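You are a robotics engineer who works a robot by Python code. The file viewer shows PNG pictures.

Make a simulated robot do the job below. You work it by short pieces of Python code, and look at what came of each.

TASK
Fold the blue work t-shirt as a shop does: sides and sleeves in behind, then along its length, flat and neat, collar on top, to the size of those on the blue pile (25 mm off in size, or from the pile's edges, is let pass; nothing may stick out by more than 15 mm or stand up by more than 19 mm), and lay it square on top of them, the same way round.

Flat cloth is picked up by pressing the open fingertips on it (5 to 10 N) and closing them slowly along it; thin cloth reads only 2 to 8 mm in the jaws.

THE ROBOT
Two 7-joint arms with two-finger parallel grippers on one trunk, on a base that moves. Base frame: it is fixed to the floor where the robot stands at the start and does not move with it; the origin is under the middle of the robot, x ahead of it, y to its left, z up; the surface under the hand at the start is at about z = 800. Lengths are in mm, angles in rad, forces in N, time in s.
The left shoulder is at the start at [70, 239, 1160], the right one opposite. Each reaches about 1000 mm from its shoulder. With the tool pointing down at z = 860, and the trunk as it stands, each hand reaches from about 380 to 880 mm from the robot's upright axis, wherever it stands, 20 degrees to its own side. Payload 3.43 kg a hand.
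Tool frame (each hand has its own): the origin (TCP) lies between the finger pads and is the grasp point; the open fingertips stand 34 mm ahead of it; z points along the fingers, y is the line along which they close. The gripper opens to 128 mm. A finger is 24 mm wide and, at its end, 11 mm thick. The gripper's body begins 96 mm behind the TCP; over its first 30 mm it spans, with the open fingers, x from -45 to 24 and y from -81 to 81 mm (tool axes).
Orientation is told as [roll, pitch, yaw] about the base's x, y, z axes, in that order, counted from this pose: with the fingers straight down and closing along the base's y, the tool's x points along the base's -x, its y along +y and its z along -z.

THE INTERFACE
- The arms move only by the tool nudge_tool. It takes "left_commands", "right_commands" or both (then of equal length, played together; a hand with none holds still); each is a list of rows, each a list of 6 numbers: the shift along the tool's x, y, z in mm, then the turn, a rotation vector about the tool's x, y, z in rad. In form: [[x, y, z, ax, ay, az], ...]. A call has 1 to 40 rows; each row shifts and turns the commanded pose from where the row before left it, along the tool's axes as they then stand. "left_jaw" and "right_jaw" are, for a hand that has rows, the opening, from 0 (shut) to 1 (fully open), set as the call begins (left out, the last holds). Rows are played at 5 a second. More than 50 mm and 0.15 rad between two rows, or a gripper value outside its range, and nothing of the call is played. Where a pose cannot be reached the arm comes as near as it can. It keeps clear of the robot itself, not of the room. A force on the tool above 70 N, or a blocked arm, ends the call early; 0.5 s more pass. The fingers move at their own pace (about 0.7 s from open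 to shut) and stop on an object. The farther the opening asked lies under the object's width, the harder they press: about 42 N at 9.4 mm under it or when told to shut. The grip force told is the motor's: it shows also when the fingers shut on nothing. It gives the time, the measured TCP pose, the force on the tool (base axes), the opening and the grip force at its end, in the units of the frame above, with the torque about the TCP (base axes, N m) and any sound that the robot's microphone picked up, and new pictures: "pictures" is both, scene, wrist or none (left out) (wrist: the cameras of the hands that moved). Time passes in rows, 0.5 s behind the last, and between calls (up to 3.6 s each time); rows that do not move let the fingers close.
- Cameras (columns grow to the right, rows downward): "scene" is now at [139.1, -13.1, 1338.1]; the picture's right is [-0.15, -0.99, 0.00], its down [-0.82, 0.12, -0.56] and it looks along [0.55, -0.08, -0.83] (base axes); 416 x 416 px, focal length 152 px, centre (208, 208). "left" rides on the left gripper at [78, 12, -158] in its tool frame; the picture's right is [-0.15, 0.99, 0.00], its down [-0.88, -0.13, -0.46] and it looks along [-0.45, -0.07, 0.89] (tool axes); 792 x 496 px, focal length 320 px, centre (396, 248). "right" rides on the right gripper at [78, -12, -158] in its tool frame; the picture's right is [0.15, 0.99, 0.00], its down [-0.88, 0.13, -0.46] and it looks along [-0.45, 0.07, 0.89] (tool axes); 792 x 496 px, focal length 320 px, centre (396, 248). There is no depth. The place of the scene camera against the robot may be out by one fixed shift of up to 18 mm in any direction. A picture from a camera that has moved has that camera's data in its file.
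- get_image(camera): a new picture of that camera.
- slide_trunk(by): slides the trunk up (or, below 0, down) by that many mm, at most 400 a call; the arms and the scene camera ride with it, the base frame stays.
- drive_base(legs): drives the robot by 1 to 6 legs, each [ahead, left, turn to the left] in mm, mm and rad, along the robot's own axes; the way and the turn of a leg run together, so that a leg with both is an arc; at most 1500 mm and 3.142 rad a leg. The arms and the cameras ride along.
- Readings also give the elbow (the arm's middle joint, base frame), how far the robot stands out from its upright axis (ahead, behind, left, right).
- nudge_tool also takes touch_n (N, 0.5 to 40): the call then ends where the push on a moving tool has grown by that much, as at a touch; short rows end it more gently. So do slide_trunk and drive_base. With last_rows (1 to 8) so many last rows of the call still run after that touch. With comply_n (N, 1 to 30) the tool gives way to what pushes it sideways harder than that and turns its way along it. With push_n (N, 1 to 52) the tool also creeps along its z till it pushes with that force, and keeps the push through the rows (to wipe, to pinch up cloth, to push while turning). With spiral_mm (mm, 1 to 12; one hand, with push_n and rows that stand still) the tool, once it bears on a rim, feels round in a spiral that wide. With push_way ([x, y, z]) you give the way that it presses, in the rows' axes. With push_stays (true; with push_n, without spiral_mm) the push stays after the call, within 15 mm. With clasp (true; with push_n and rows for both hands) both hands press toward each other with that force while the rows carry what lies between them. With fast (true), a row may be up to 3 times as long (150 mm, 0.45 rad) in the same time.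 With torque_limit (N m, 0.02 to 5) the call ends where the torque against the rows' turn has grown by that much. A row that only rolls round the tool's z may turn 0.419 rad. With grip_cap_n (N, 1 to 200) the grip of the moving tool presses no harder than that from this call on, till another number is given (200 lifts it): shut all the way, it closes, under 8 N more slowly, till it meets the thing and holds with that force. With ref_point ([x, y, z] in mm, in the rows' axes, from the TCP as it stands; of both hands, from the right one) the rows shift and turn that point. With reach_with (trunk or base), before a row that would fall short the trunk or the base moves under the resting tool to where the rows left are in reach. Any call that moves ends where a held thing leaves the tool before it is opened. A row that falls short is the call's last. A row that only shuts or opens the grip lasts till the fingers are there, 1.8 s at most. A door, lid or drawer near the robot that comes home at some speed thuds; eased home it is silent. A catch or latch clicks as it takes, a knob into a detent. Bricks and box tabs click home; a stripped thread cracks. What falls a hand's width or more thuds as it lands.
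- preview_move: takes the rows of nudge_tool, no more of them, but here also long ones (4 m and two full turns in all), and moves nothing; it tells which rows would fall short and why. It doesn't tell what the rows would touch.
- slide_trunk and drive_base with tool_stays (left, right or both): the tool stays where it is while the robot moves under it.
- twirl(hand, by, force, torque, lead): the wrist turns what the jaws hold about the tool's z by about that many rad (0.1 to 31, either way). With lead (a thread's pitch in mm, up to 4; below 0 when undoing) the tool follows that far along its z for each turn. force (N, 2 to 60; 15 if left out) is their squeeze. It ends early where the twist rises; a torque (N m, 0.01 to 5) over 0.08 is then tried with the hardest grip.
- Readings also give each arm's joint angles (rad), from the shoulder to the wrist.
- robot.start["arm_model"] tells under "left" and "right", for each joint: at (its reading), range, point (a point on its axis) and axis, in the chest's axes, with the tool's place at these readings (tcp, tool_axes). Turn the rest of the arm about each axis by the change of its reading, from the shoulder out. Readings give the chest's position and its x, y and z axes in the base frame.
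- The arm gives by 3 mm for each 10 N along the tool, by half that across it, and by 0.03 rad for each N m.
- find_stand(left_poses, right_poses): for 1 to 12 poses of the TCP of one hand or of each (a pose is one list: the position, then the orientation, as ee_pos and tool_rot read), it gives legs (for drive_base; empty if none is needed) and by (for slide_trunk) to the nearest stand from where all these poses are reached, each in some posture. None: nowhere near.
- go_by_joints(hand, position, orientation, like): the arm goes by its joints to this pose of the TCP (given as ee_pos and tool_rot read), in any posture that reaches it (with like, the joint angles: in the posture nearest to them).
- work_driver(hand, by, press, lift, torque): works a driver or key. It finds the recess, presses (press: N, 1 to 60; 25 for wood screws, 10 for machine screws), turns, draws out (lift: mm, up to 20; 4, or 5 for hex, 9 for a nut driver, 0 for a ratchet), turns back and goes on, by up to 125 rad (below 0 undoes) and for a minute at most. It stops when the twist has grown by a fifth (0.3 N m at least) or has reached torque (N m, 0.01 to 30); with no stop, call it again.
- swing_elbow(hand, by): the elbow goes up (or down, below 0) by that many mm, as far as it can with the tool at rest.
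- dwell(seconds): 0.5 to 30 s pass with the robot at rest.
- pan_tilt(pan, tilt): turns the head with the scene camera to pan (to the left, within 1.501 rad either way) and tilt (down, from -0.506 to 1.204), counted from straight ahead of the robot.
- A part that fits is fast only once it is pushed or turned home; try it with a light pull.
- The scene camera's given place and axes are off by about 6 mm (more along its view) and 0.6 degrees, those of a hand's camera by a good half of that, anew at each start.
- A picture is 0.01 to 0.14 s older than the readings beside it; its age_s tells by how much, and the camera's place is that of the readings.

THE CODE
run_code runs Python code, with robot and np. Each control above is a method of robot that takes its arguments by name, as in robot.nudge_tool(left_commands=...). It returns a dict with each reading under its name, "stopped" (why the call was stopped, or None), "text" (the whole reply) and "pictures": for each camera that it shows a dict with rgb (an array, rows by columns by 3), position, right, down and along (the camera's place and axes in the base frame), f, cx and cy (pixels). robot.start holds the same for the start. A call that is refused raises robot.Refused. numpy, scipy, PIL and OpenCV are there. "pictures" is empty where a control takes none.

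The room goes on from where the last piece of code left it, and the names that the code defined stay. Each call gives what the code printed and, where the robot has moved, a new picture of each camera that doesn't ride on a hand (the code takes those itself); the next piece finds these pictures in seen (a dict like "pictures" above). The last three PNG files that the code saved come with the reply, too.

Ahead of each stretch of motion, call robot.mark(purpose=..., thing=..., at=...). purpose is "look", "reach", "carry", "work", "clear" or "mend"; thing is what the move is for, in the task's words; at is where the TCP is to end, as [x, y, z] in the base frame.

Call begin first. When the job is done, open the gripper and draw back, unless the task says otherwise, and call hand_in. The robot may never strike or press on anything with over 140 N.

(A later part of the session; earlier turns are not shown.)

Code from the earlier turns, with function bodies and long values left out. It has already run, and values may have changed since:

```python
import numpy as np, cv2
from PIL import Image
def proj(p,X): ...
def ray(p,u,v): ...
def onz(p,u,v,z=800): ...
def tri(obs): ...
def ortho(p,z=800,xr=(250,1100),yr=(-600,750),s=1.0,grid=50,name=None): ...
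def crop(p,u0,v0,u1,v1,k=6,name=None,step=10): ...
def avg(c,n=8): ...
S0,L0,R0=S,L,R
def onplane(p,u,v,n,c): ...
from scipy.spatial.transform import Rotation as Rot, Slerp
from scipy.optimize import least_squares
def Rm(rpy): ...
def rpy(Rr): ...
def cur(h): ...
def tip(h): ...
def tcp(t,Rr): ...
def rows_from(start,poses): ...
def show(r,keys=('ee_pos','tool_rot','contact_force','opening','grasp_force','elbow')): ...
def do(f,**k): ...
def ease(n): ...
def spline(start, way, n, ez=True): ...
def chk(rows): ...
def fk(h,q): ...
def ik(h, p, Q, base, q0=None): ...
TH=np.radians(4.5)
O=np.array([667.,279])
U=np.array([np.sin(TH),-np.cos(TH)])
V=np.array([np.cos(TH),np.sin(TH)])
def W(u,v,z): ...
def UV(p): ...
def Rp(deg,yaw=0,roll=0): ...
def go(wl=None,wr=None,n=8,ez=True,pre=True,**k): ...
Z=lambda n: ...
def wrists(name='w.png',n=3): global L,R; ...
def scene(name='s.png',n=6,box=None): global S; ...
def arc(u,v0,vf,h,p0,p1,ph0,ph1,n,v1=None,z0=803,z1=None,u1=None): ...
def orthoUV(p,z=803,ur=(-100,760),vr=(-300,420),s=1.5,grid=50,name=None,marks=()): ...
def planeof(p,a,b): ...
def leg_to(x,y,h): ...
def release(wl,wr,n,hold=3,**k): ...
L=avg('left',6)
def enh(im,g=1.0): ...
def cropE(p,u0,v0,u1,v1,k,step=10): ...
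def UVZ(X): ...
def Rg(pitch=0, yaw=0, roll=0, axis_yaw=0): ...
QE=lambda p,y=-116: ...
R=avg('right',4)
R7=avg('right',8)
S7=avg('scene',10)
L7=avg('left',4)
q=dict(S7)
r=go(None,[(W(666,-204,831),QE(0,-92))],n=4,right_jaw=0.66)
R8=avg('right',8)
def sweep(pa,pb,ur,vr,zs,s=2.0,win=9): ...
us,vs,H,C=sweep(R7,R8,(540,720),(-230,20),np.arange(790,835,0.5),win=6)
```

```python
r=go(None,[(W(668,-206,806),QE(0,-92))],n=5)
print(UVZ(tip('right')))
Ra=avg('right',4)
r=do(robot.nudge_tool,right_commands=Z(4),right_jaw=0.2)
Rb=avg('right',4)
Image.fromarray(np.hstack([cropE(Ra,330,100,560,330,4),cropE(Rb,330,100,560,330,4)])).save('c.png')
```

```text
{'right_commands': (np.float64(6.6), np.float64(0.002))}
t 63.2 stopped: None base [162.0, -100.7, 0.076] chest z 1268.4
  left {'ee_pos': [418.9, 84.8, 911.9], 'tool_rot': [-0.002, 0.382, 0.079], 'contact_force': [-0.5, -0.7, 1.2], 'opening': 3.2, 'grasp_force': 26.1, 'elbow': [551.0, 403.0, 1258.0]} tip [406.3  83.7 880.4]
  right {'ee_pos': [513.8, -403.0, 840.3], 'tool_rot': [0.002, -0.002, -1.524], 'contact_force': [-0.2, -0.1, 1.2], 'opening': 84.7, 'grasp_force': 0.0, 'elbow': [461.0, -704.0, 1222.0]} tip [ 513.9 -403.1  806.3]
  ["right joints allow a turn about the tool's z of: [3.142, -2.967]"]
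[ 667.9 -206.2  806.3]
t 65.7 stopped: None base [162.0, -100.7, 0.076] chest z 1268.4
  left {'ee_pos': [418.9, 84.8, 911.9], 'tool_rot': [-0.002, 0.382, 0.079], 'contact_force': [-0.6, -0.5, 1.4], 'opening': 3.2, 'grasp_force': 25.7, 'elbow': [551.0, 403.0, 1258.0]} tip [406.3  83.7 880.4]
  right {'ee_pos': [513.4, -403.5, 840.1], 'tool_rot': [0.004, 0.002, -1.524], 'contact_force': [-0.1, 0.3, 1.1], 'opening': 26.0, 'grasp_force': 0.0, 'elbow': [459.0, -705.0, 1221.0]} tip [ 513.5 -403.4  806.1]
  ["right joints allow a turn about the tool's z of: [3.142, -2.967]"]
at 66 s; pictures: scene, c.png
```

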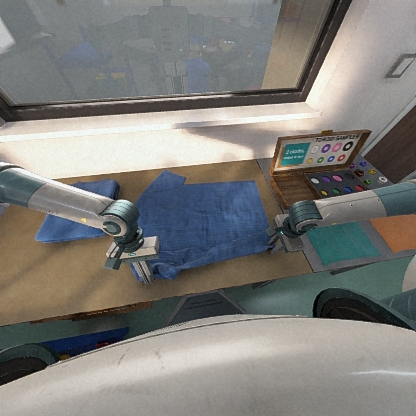

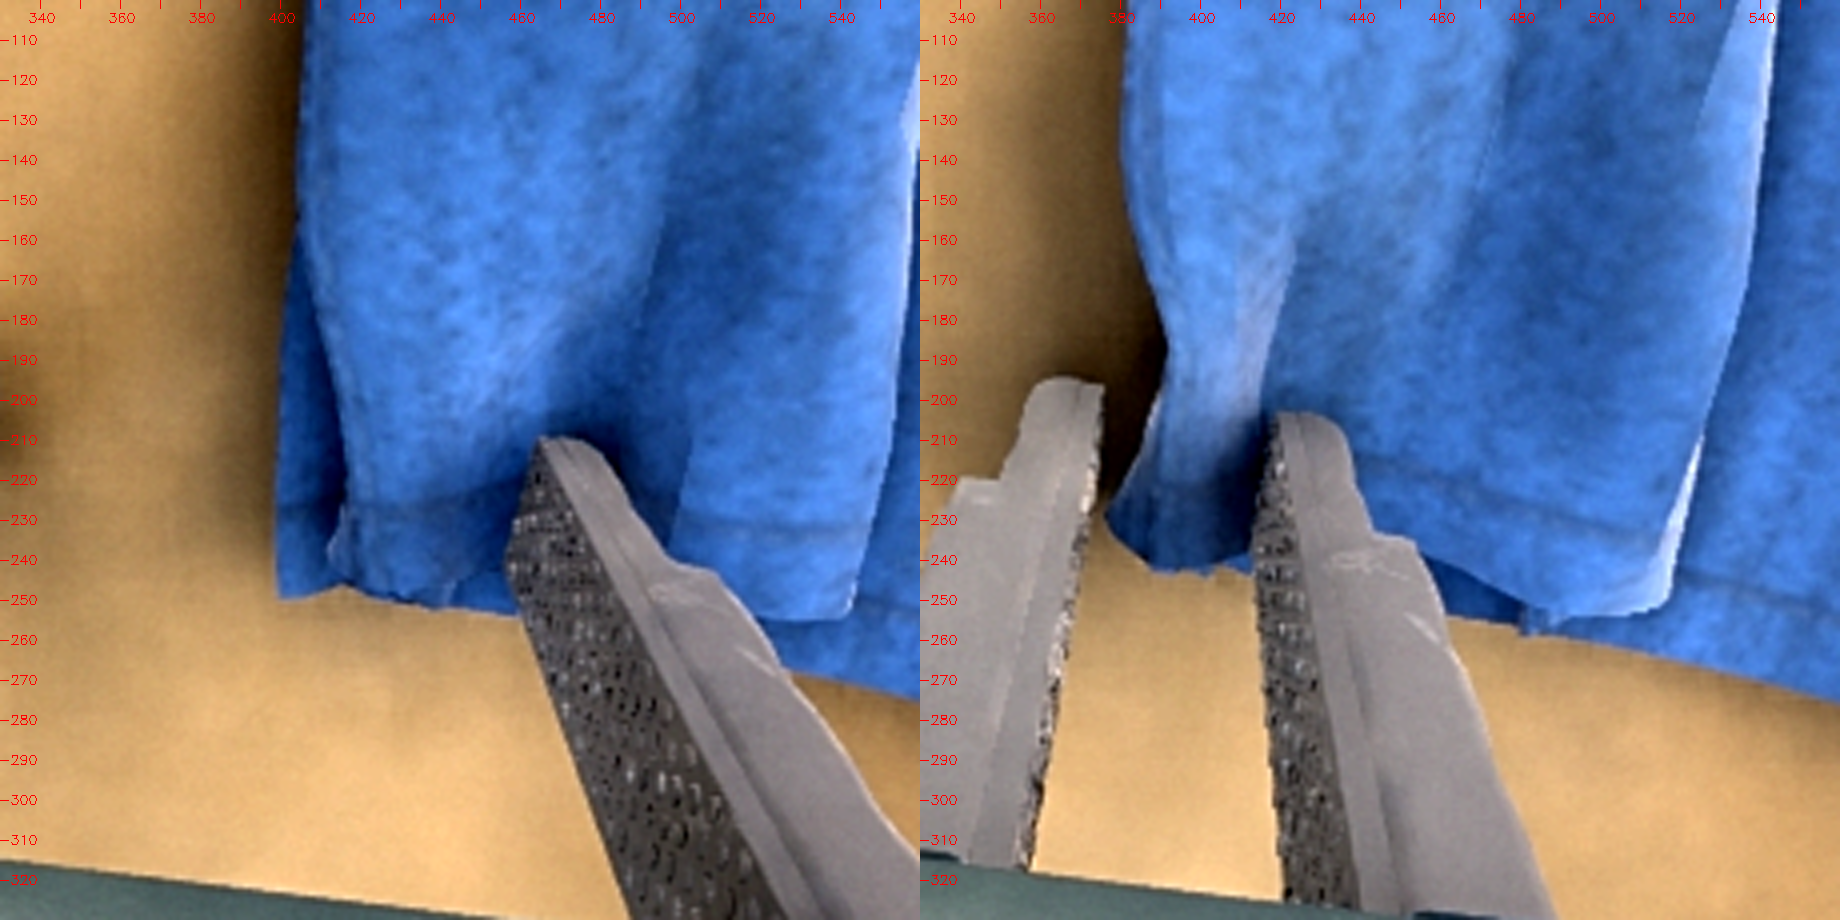

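```python
b=Z(6)
for i in range(2): b[i][1]=-3.0
r=do(robot.nudge_tool,right_commands=b,right_jaw=0,grip_cap_n=30)
Ra=avg('right',4)
if r['right_opening']>1.5:
    r=go([(W(178,-250,905),Rg(18)),(W(182,-205,940),Rg(12))],[(W(668,-222,830),QE(0,-92)),(W(668,-218,872),QE(0,-92))],n=8)
wrists();scene(box=(80,150,320,300))
Image.fromarray(np.hstack([cropE(Ra,330,100,560,330,4),cropE(R,330,100,560,330,4)])).save('c.png')
```

```text
t 67.5 stopped: None base [162.0, -100.7, 0.076] chest z 1268.3
  left {'ee_pos': [418.9, 84.9, 911.9], 'tool_rot': [-0.002, 0.382, 0.079], 'contact_force': [-0.8, -0.6, 1.0], 'opening': 3.2, 'grasp_force': 26.3, 'elbow': [551.0, 403.0, 1258.0]} tip [406.3  83.8 880.4]
  right {'ee_pos': [507.6, -403.8, 840.3], 'tool_rot': [0.0, 0.005, -1.525], 'contact_force': [1.4, 0.1, 1.1], 'opening': 4.2, 'grasp_force': 25.3, 'elbow': [456.0, -707.0, 1221.0]} tip [ 507.6 -403.6  806.3]
  ["right joints allow a turn about the tool's z of: [3.142, -2.967]"]
{'left_commands': (np.float64(14.3), np.float64(0.028)), 'right_commands': (np.float64(10.6), np.float64(0.002))}
NOT RUN: right hand would fall short: row 4, 5, 6, 8 (row 4: joint 4 at its end (1 is at the shoulder); short by 12.0 mm and 0.0 rad; the last pose is in reach with the trunk moved by 50.0 mm; with reach_with the robot looks for a place from which the rows are in reach)
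at 68 s; pictures: scene, w.png, s.png, c.png
```

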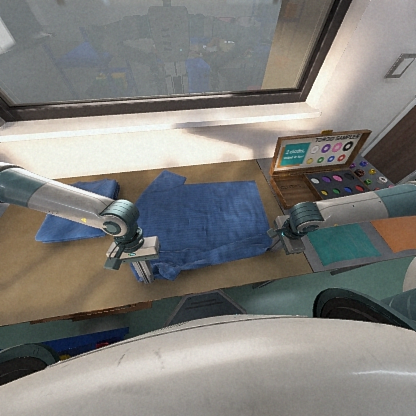

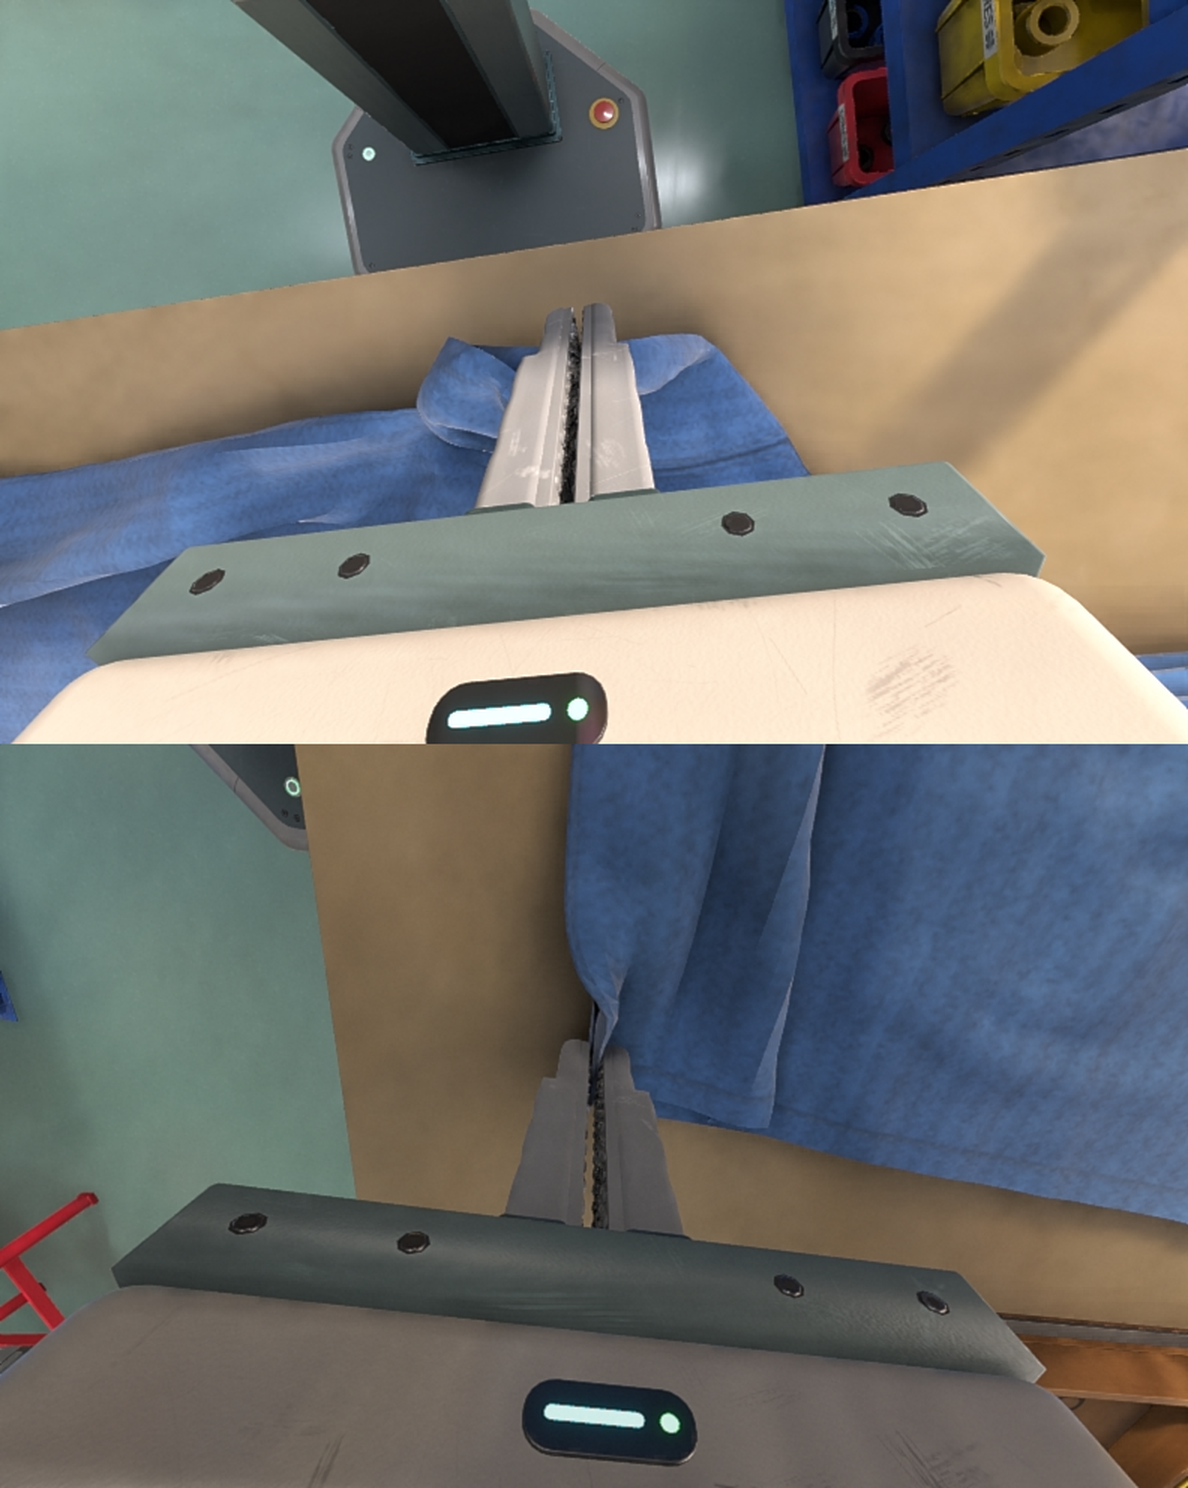

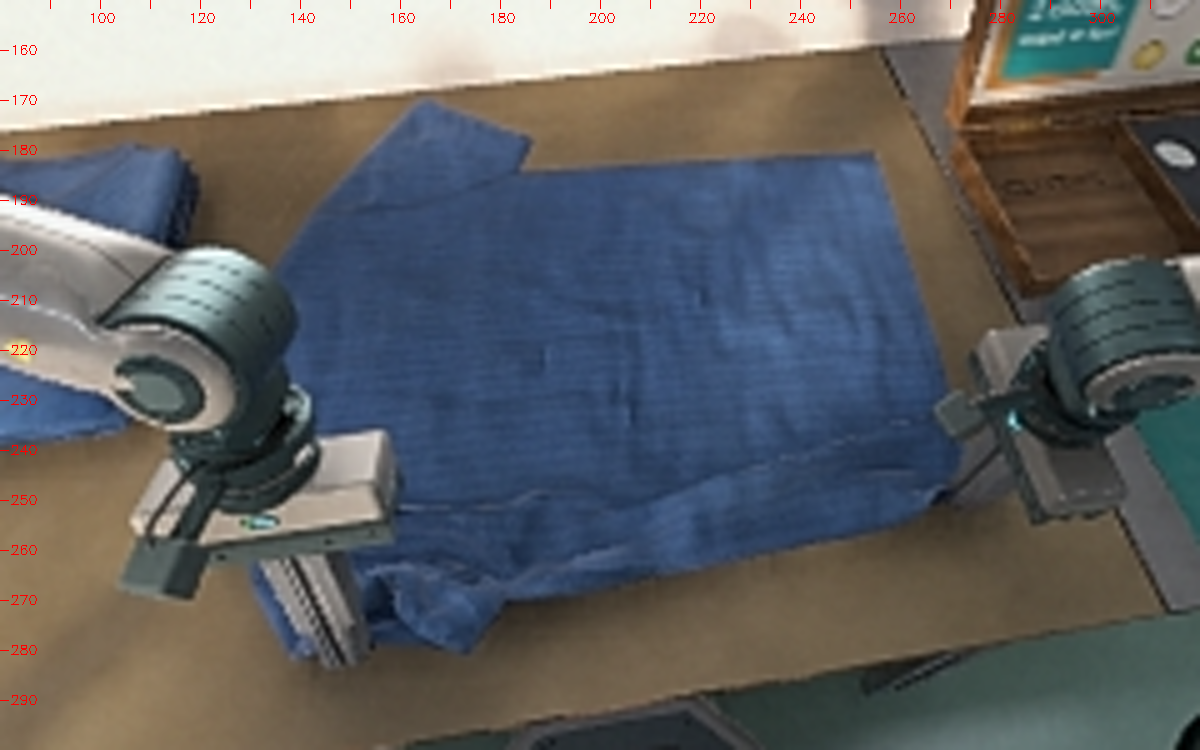

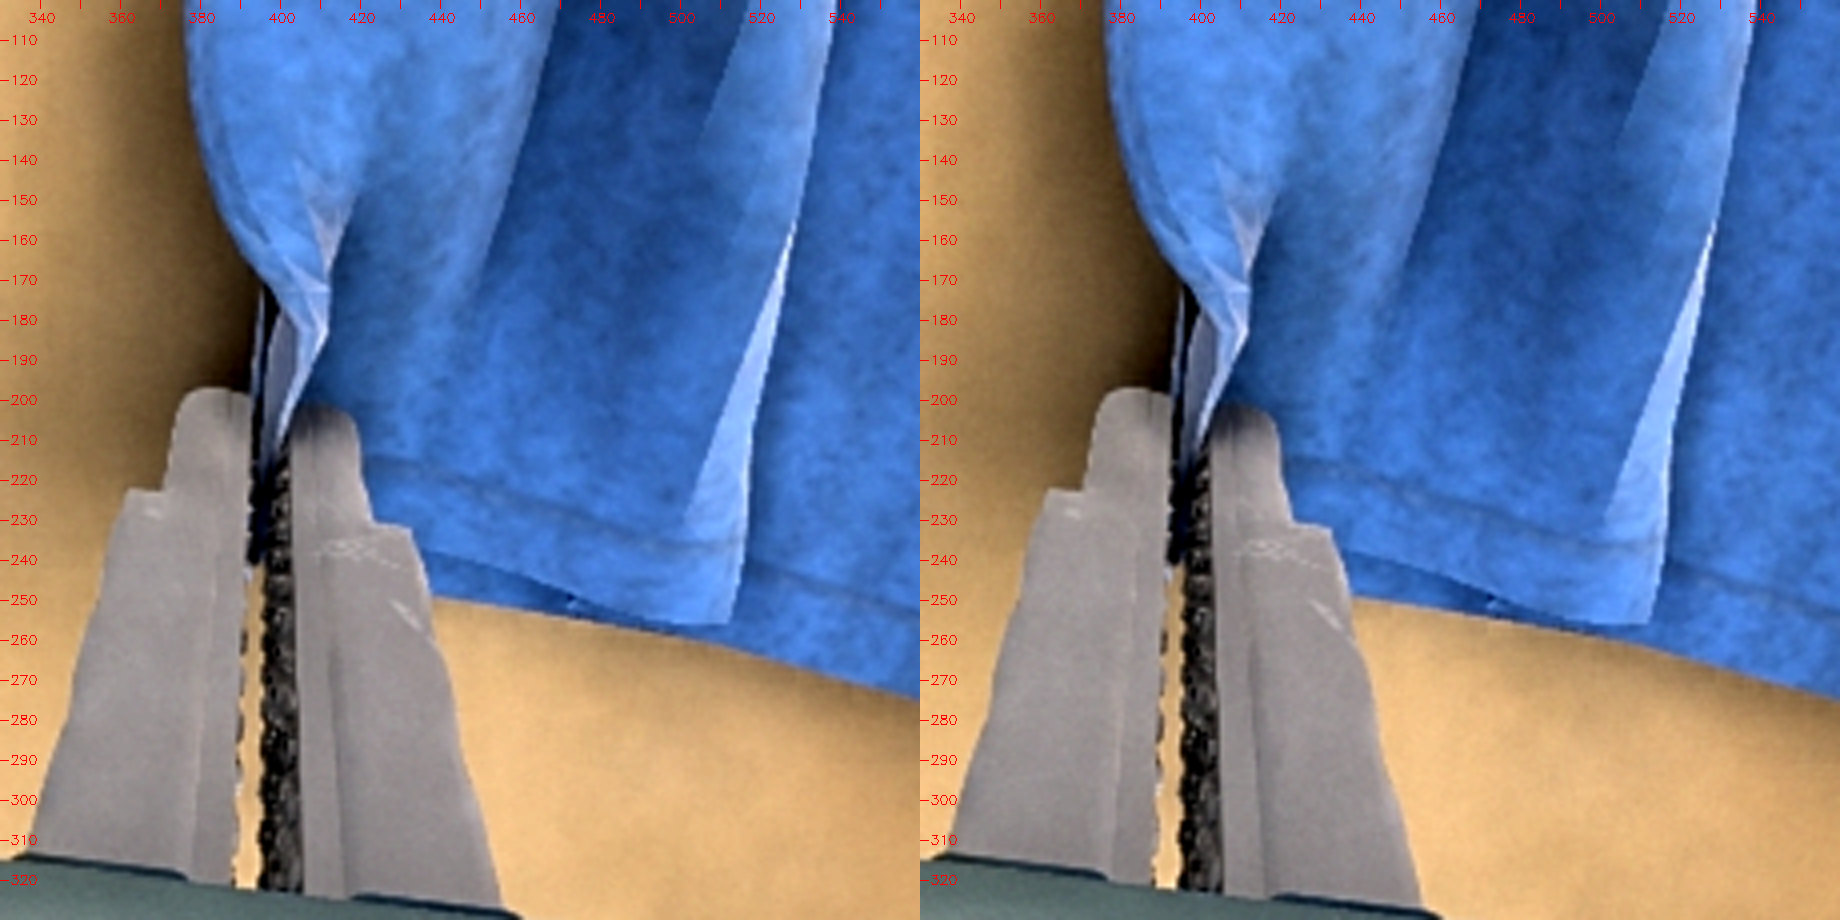

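```python
r=go([(W(178,-250,905),Rg(18)),(W(182,-215,932),Rg(13))],[(W(668,-217,828),QE(6,-92)),(W(668,-216,866),QE(12,-92))],n=8)
wrists();scene(box=(80,150,320,300))
Image.fromarray(cropE(R,330,30,600,300,4)).save('c.png')
```

```text
{'left_commands': (np.float64(12.3), np.float64(0.025)), 'right_commands': (np.float64(10.1), np.float64(0.035))}
t 70.2 stopped: None base [162.0, -100.7, 0.076] chest z 1269.6
  left {'ee_pos': [474.6, 80.7, 965.1], 'tool_rot': [0.004, 0.223, 0.082], 'contact_force': [-0.7, -0.3, 0.5], 'opening': 3.2, 'grasp_force': 26.5, 'elbow': [550.0, 402.0, 1311.0]} tip [467.1  80.2 931.9]
  right {'ee_pos': [510.7, -403.3, 899.0], 'tool_rot': [-0.206, -0.002, -1.527], 'contact_force': [0.4, -0.7, 0.0], 'opening': 4.2, 'grasp_force': 25.6, 'elbow': [468.0, -703.0, 1255.0]} tip [ 503.8 -403.7  865.7]
  ["left joints allow a turn about the tool's z of: [1.571, -4.363]", "right joints allow a turn about the tool's z of: [3.316, -2.618]"]
at 70 s; pictures: scene, w.png, s.png, c.png
```

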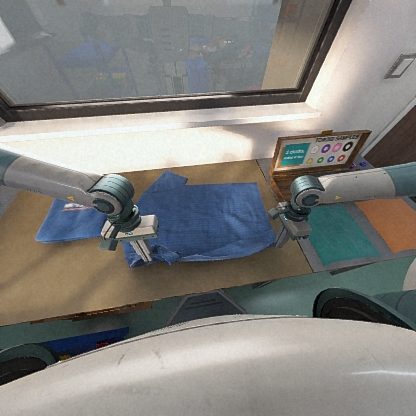

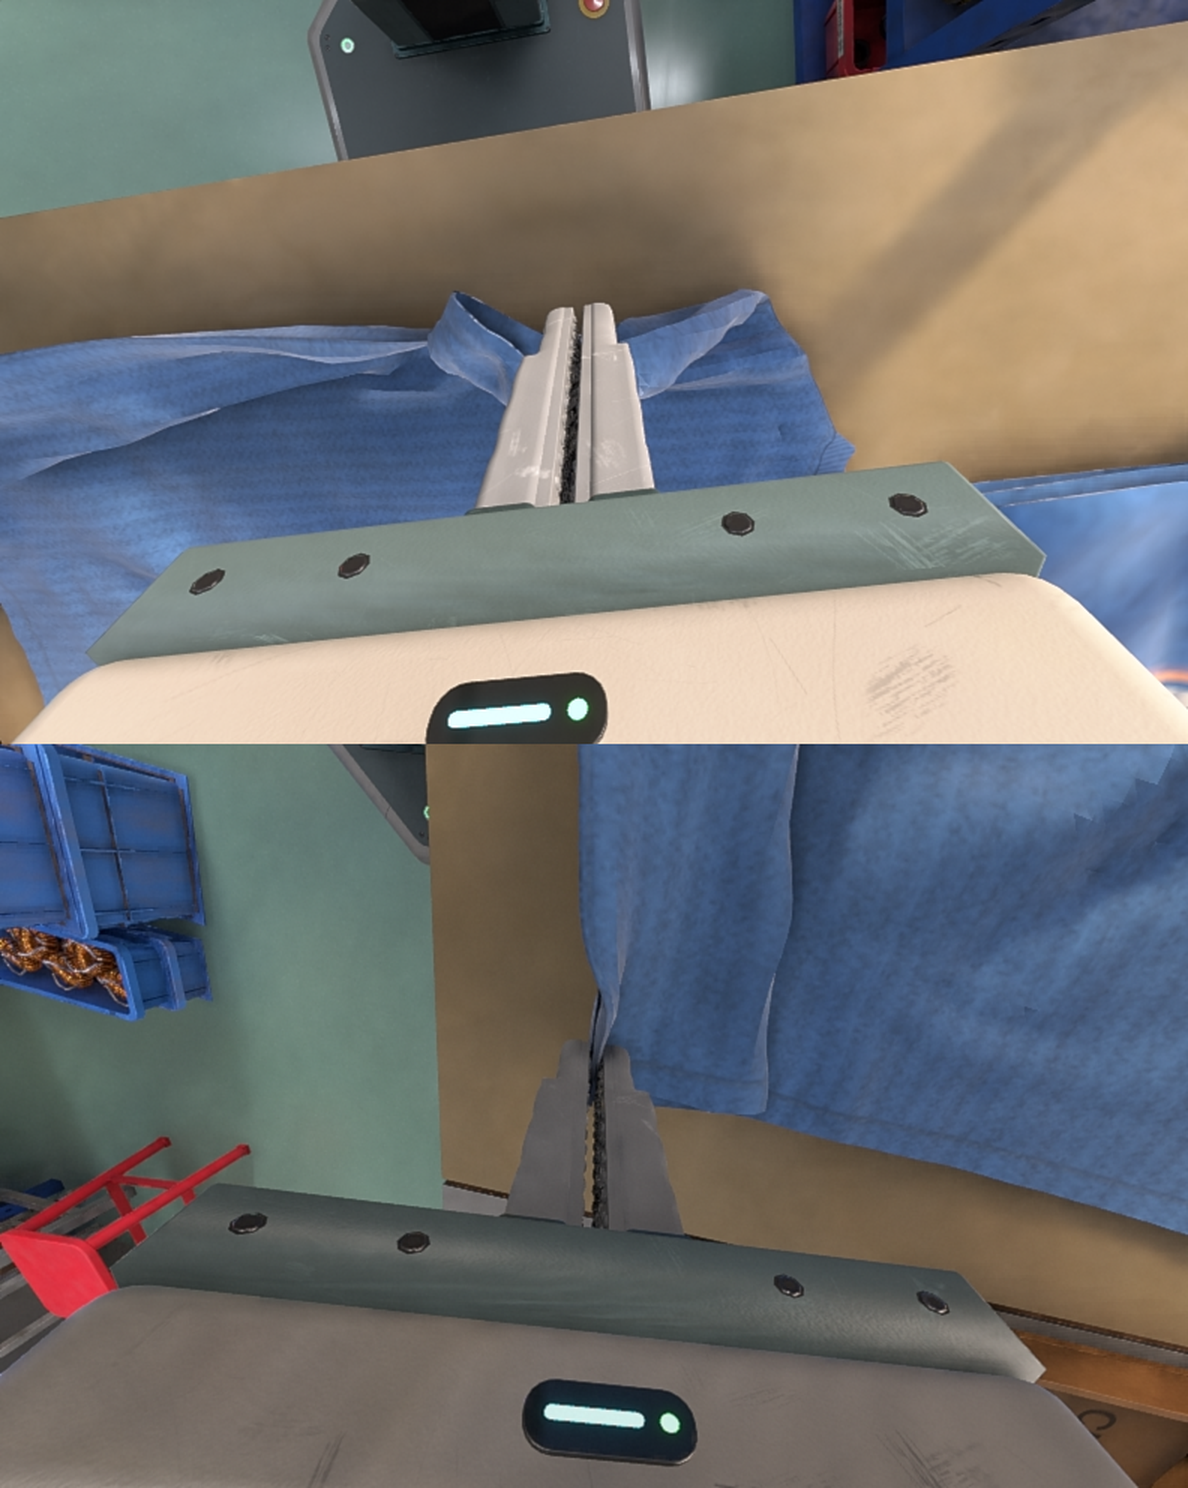

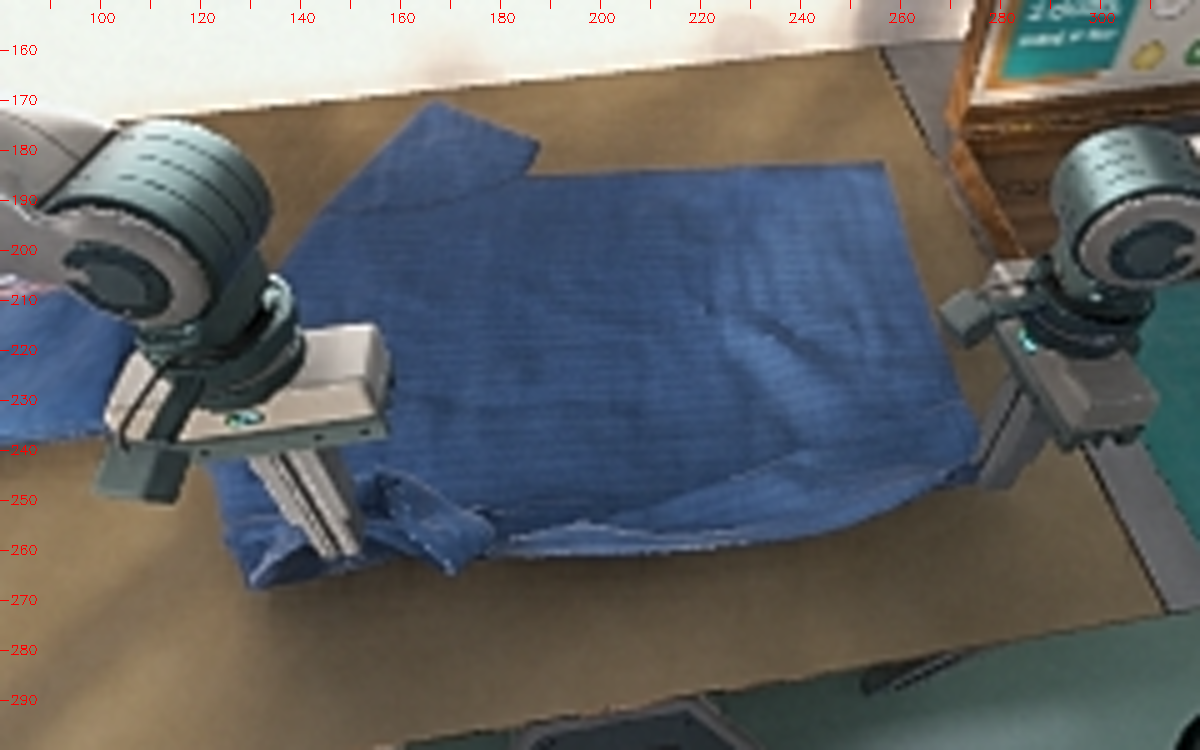

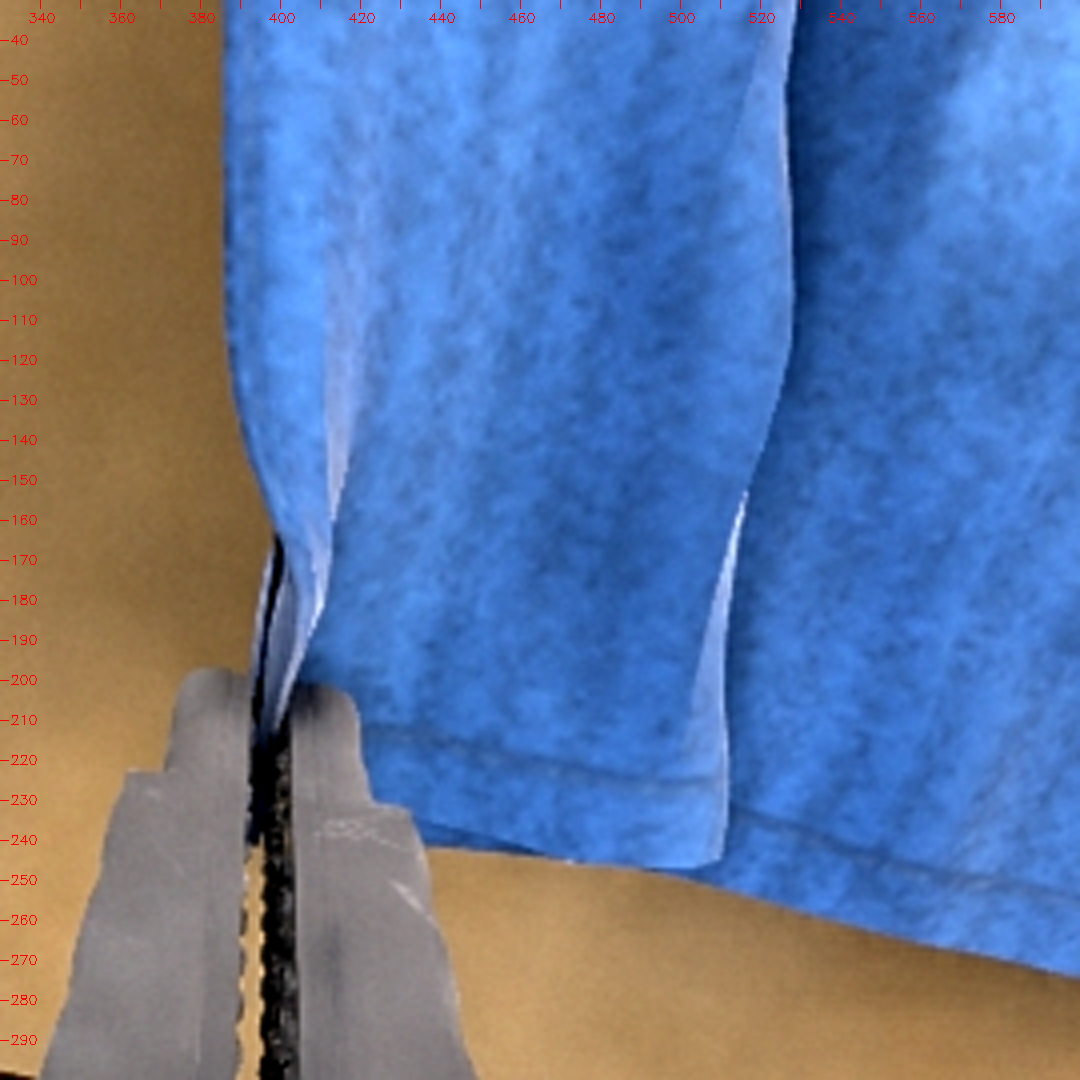

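```python
cor=[((474,-434,803),(873/3,608/3)),((441,-24,803),(597/3,664/3)),((397,-47,804),(614/3,692/3)),((463,207,803),(420/3,674/3)),
     ((591,275,803),(384/3,601/3)),((745,283,803),(389/3,530/3)),((938,11,803),(547/3,446/3)),((403,-537,800),(968/3,643/3)),
     ((647,183.2+69,1079.6),(291/3,402/3)),((647,183.2-69,1079.6),(432/3,391/3)),((442,-278.9+69,1099.5),(800/3,470/3)),((442,-278.9-69,1099.5),(953/3,457/3))]
def fixcam(p,x):
    q=dict(p);M=np.array([p['right'],p['down'],p['along']]).T;M2=M@Rot.from_rotvec(x[3:6]).as_matrix()
    q['position']=p['position']+x[:3];q['right'],q['down'],q['along']=M2.T;return q
def res(x): 
    q=fixcam(S0,x);return np.r_[np.concatenate([proj(q,X)[0]-uv for X,uv in cor]),x[:3]/25,x[3:]/0.025]
sol=least_squares(res,np.zeros(6),loss='soft_l1');XS=sol.x;print(XS.round(4),res(XS)[:24].round(1),np.abs(res(np.zeros(6))[:24]).mean())
def scn(n=8): return fixcam(avg('scene',n),XS)
S=scn()
orthoUV(S,z=802,vr=(-350,420),name='b.png')
print([UVZ(onz(S,*p,802)) for p in [(257,182.5),(185,185.5),(167,170),(188,179)]])
```

```text
[ 1.09520e+01 -5.33810e+00  1.08294e+01 -1.41000e-02  1.40000e-03
  2.20000e-03] [ 0.2  0.6 -0.3  0.9  1.2  0.6  0.5  0.3 -0.7  0.9  0.3 -0.3  0.5 -1.2
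 -1.1  0.1  0.9 -0.4 -0.5 -0.4 -0.3 -0.1 -0.1 -0.9] 1.7284171391864198
[array([731.4, 175.9, 802. ]), array([316.2, 215.2, 802. ]), array([214.5, 359.4, 802. ]), array([337.1, 263.7, 802. ])]
at 70 s; pictures: b.png
```

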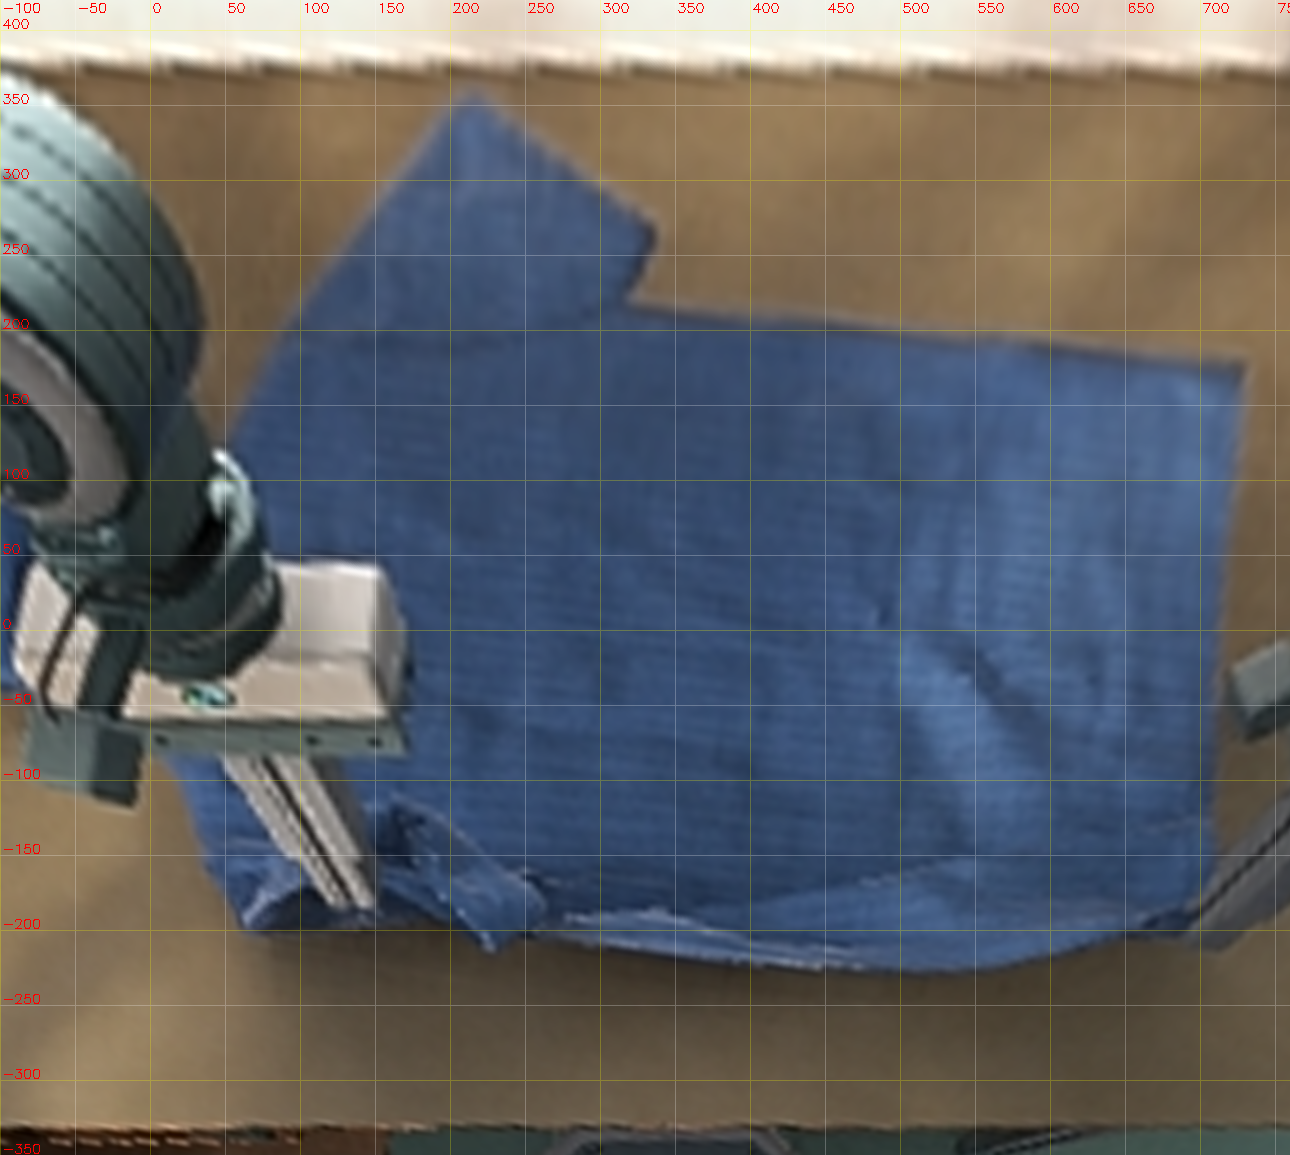

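```python
FR0=(TH,O.copy(),U.copy(),V.copy())
def setframe(o,th):
    global TH,O,U,V
    TH=th;O=np.array(o,float);U=np.array([np.sin(TH),-np.cos(TH)]);V=np.array([np.cos(TH),np.sin(TH)])
setframe(W(9,-5,0)[:2],np.radians(-0.9))
print(O,UVZ(tip('left')),UVZ(tip('right')),[UVZ(onz(S,*p,802)) for p in [(257,182.5),(185,185.5),(167,170),(188,179)]])
robot.mark(purpose="work",thing="near sleeve of the blue work t-shirt",at=list(W(182,25,860)))
r=go([(W(188,-135,955),Rg(17)),(W(184,-60,925),Rg(32)),(W(182,-5,858),Rg(46))],[(W(675,-153,840),QE(12,-90)),(W(674,-156,815),QE(10,-90))],n=13)
wrists();S=scn()
Image.fromarray(np.vstack([orthoUV(L,z=806,vr=(-200,100),s=1.6),orthoUV(S,z=806,vr=(-220,300),s=1.6)])).save('a.png')
```

```text
[662.72154519 269.63544852] [ 192.5 -192.6  931.9] [ 675.7 -148.4  865.7] [array([702.2, 248.1, 802. ]), array([285.1, 248.2, 802. ]), array([170.3, 382.2, 802. ]), array([301.4, 298.4, 802. ])]
{'left_commands': (np.float64(26.6), np.float64(0.074)), 'right_commands': (np.float64(5.1), np.float64(0.012))}
t 74.1 stopped: None base [162.0, -100.7, 0.076] chest z 1268.7
  left {'ee_pos': [679.6, 86.0, 880.2], 'tool_rot': [0.002, 0.805, -0.016], 'contact_force': [-2.3, -2.1, 2.3], 'opening': 3.2, 'grasp_force': 25.9, 'elbow': [613.0, 275.0, 1200.0]} tip [655.1  86.5 856.6]
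  right {'ee_pos': [502.1, -402.1, 848.0], 'tool_rot': [-0.18, 0.002, -1.586], 'contact_force': [0.3, 0.6, 0.7], 'opening': 4.2, 'grasp_force': 25.7, 'elbow': [472.0, -699.0, 1230.0]} tip [ 496.  -401.9  814.5]
  ["left joints allow a turn about the tool's z of: [0.524, -5.585]", "right joints allow a turn about the tool's z of: [3.142, -2.793]"]
at 74 s; pictures: scene, w.png, a.png
```

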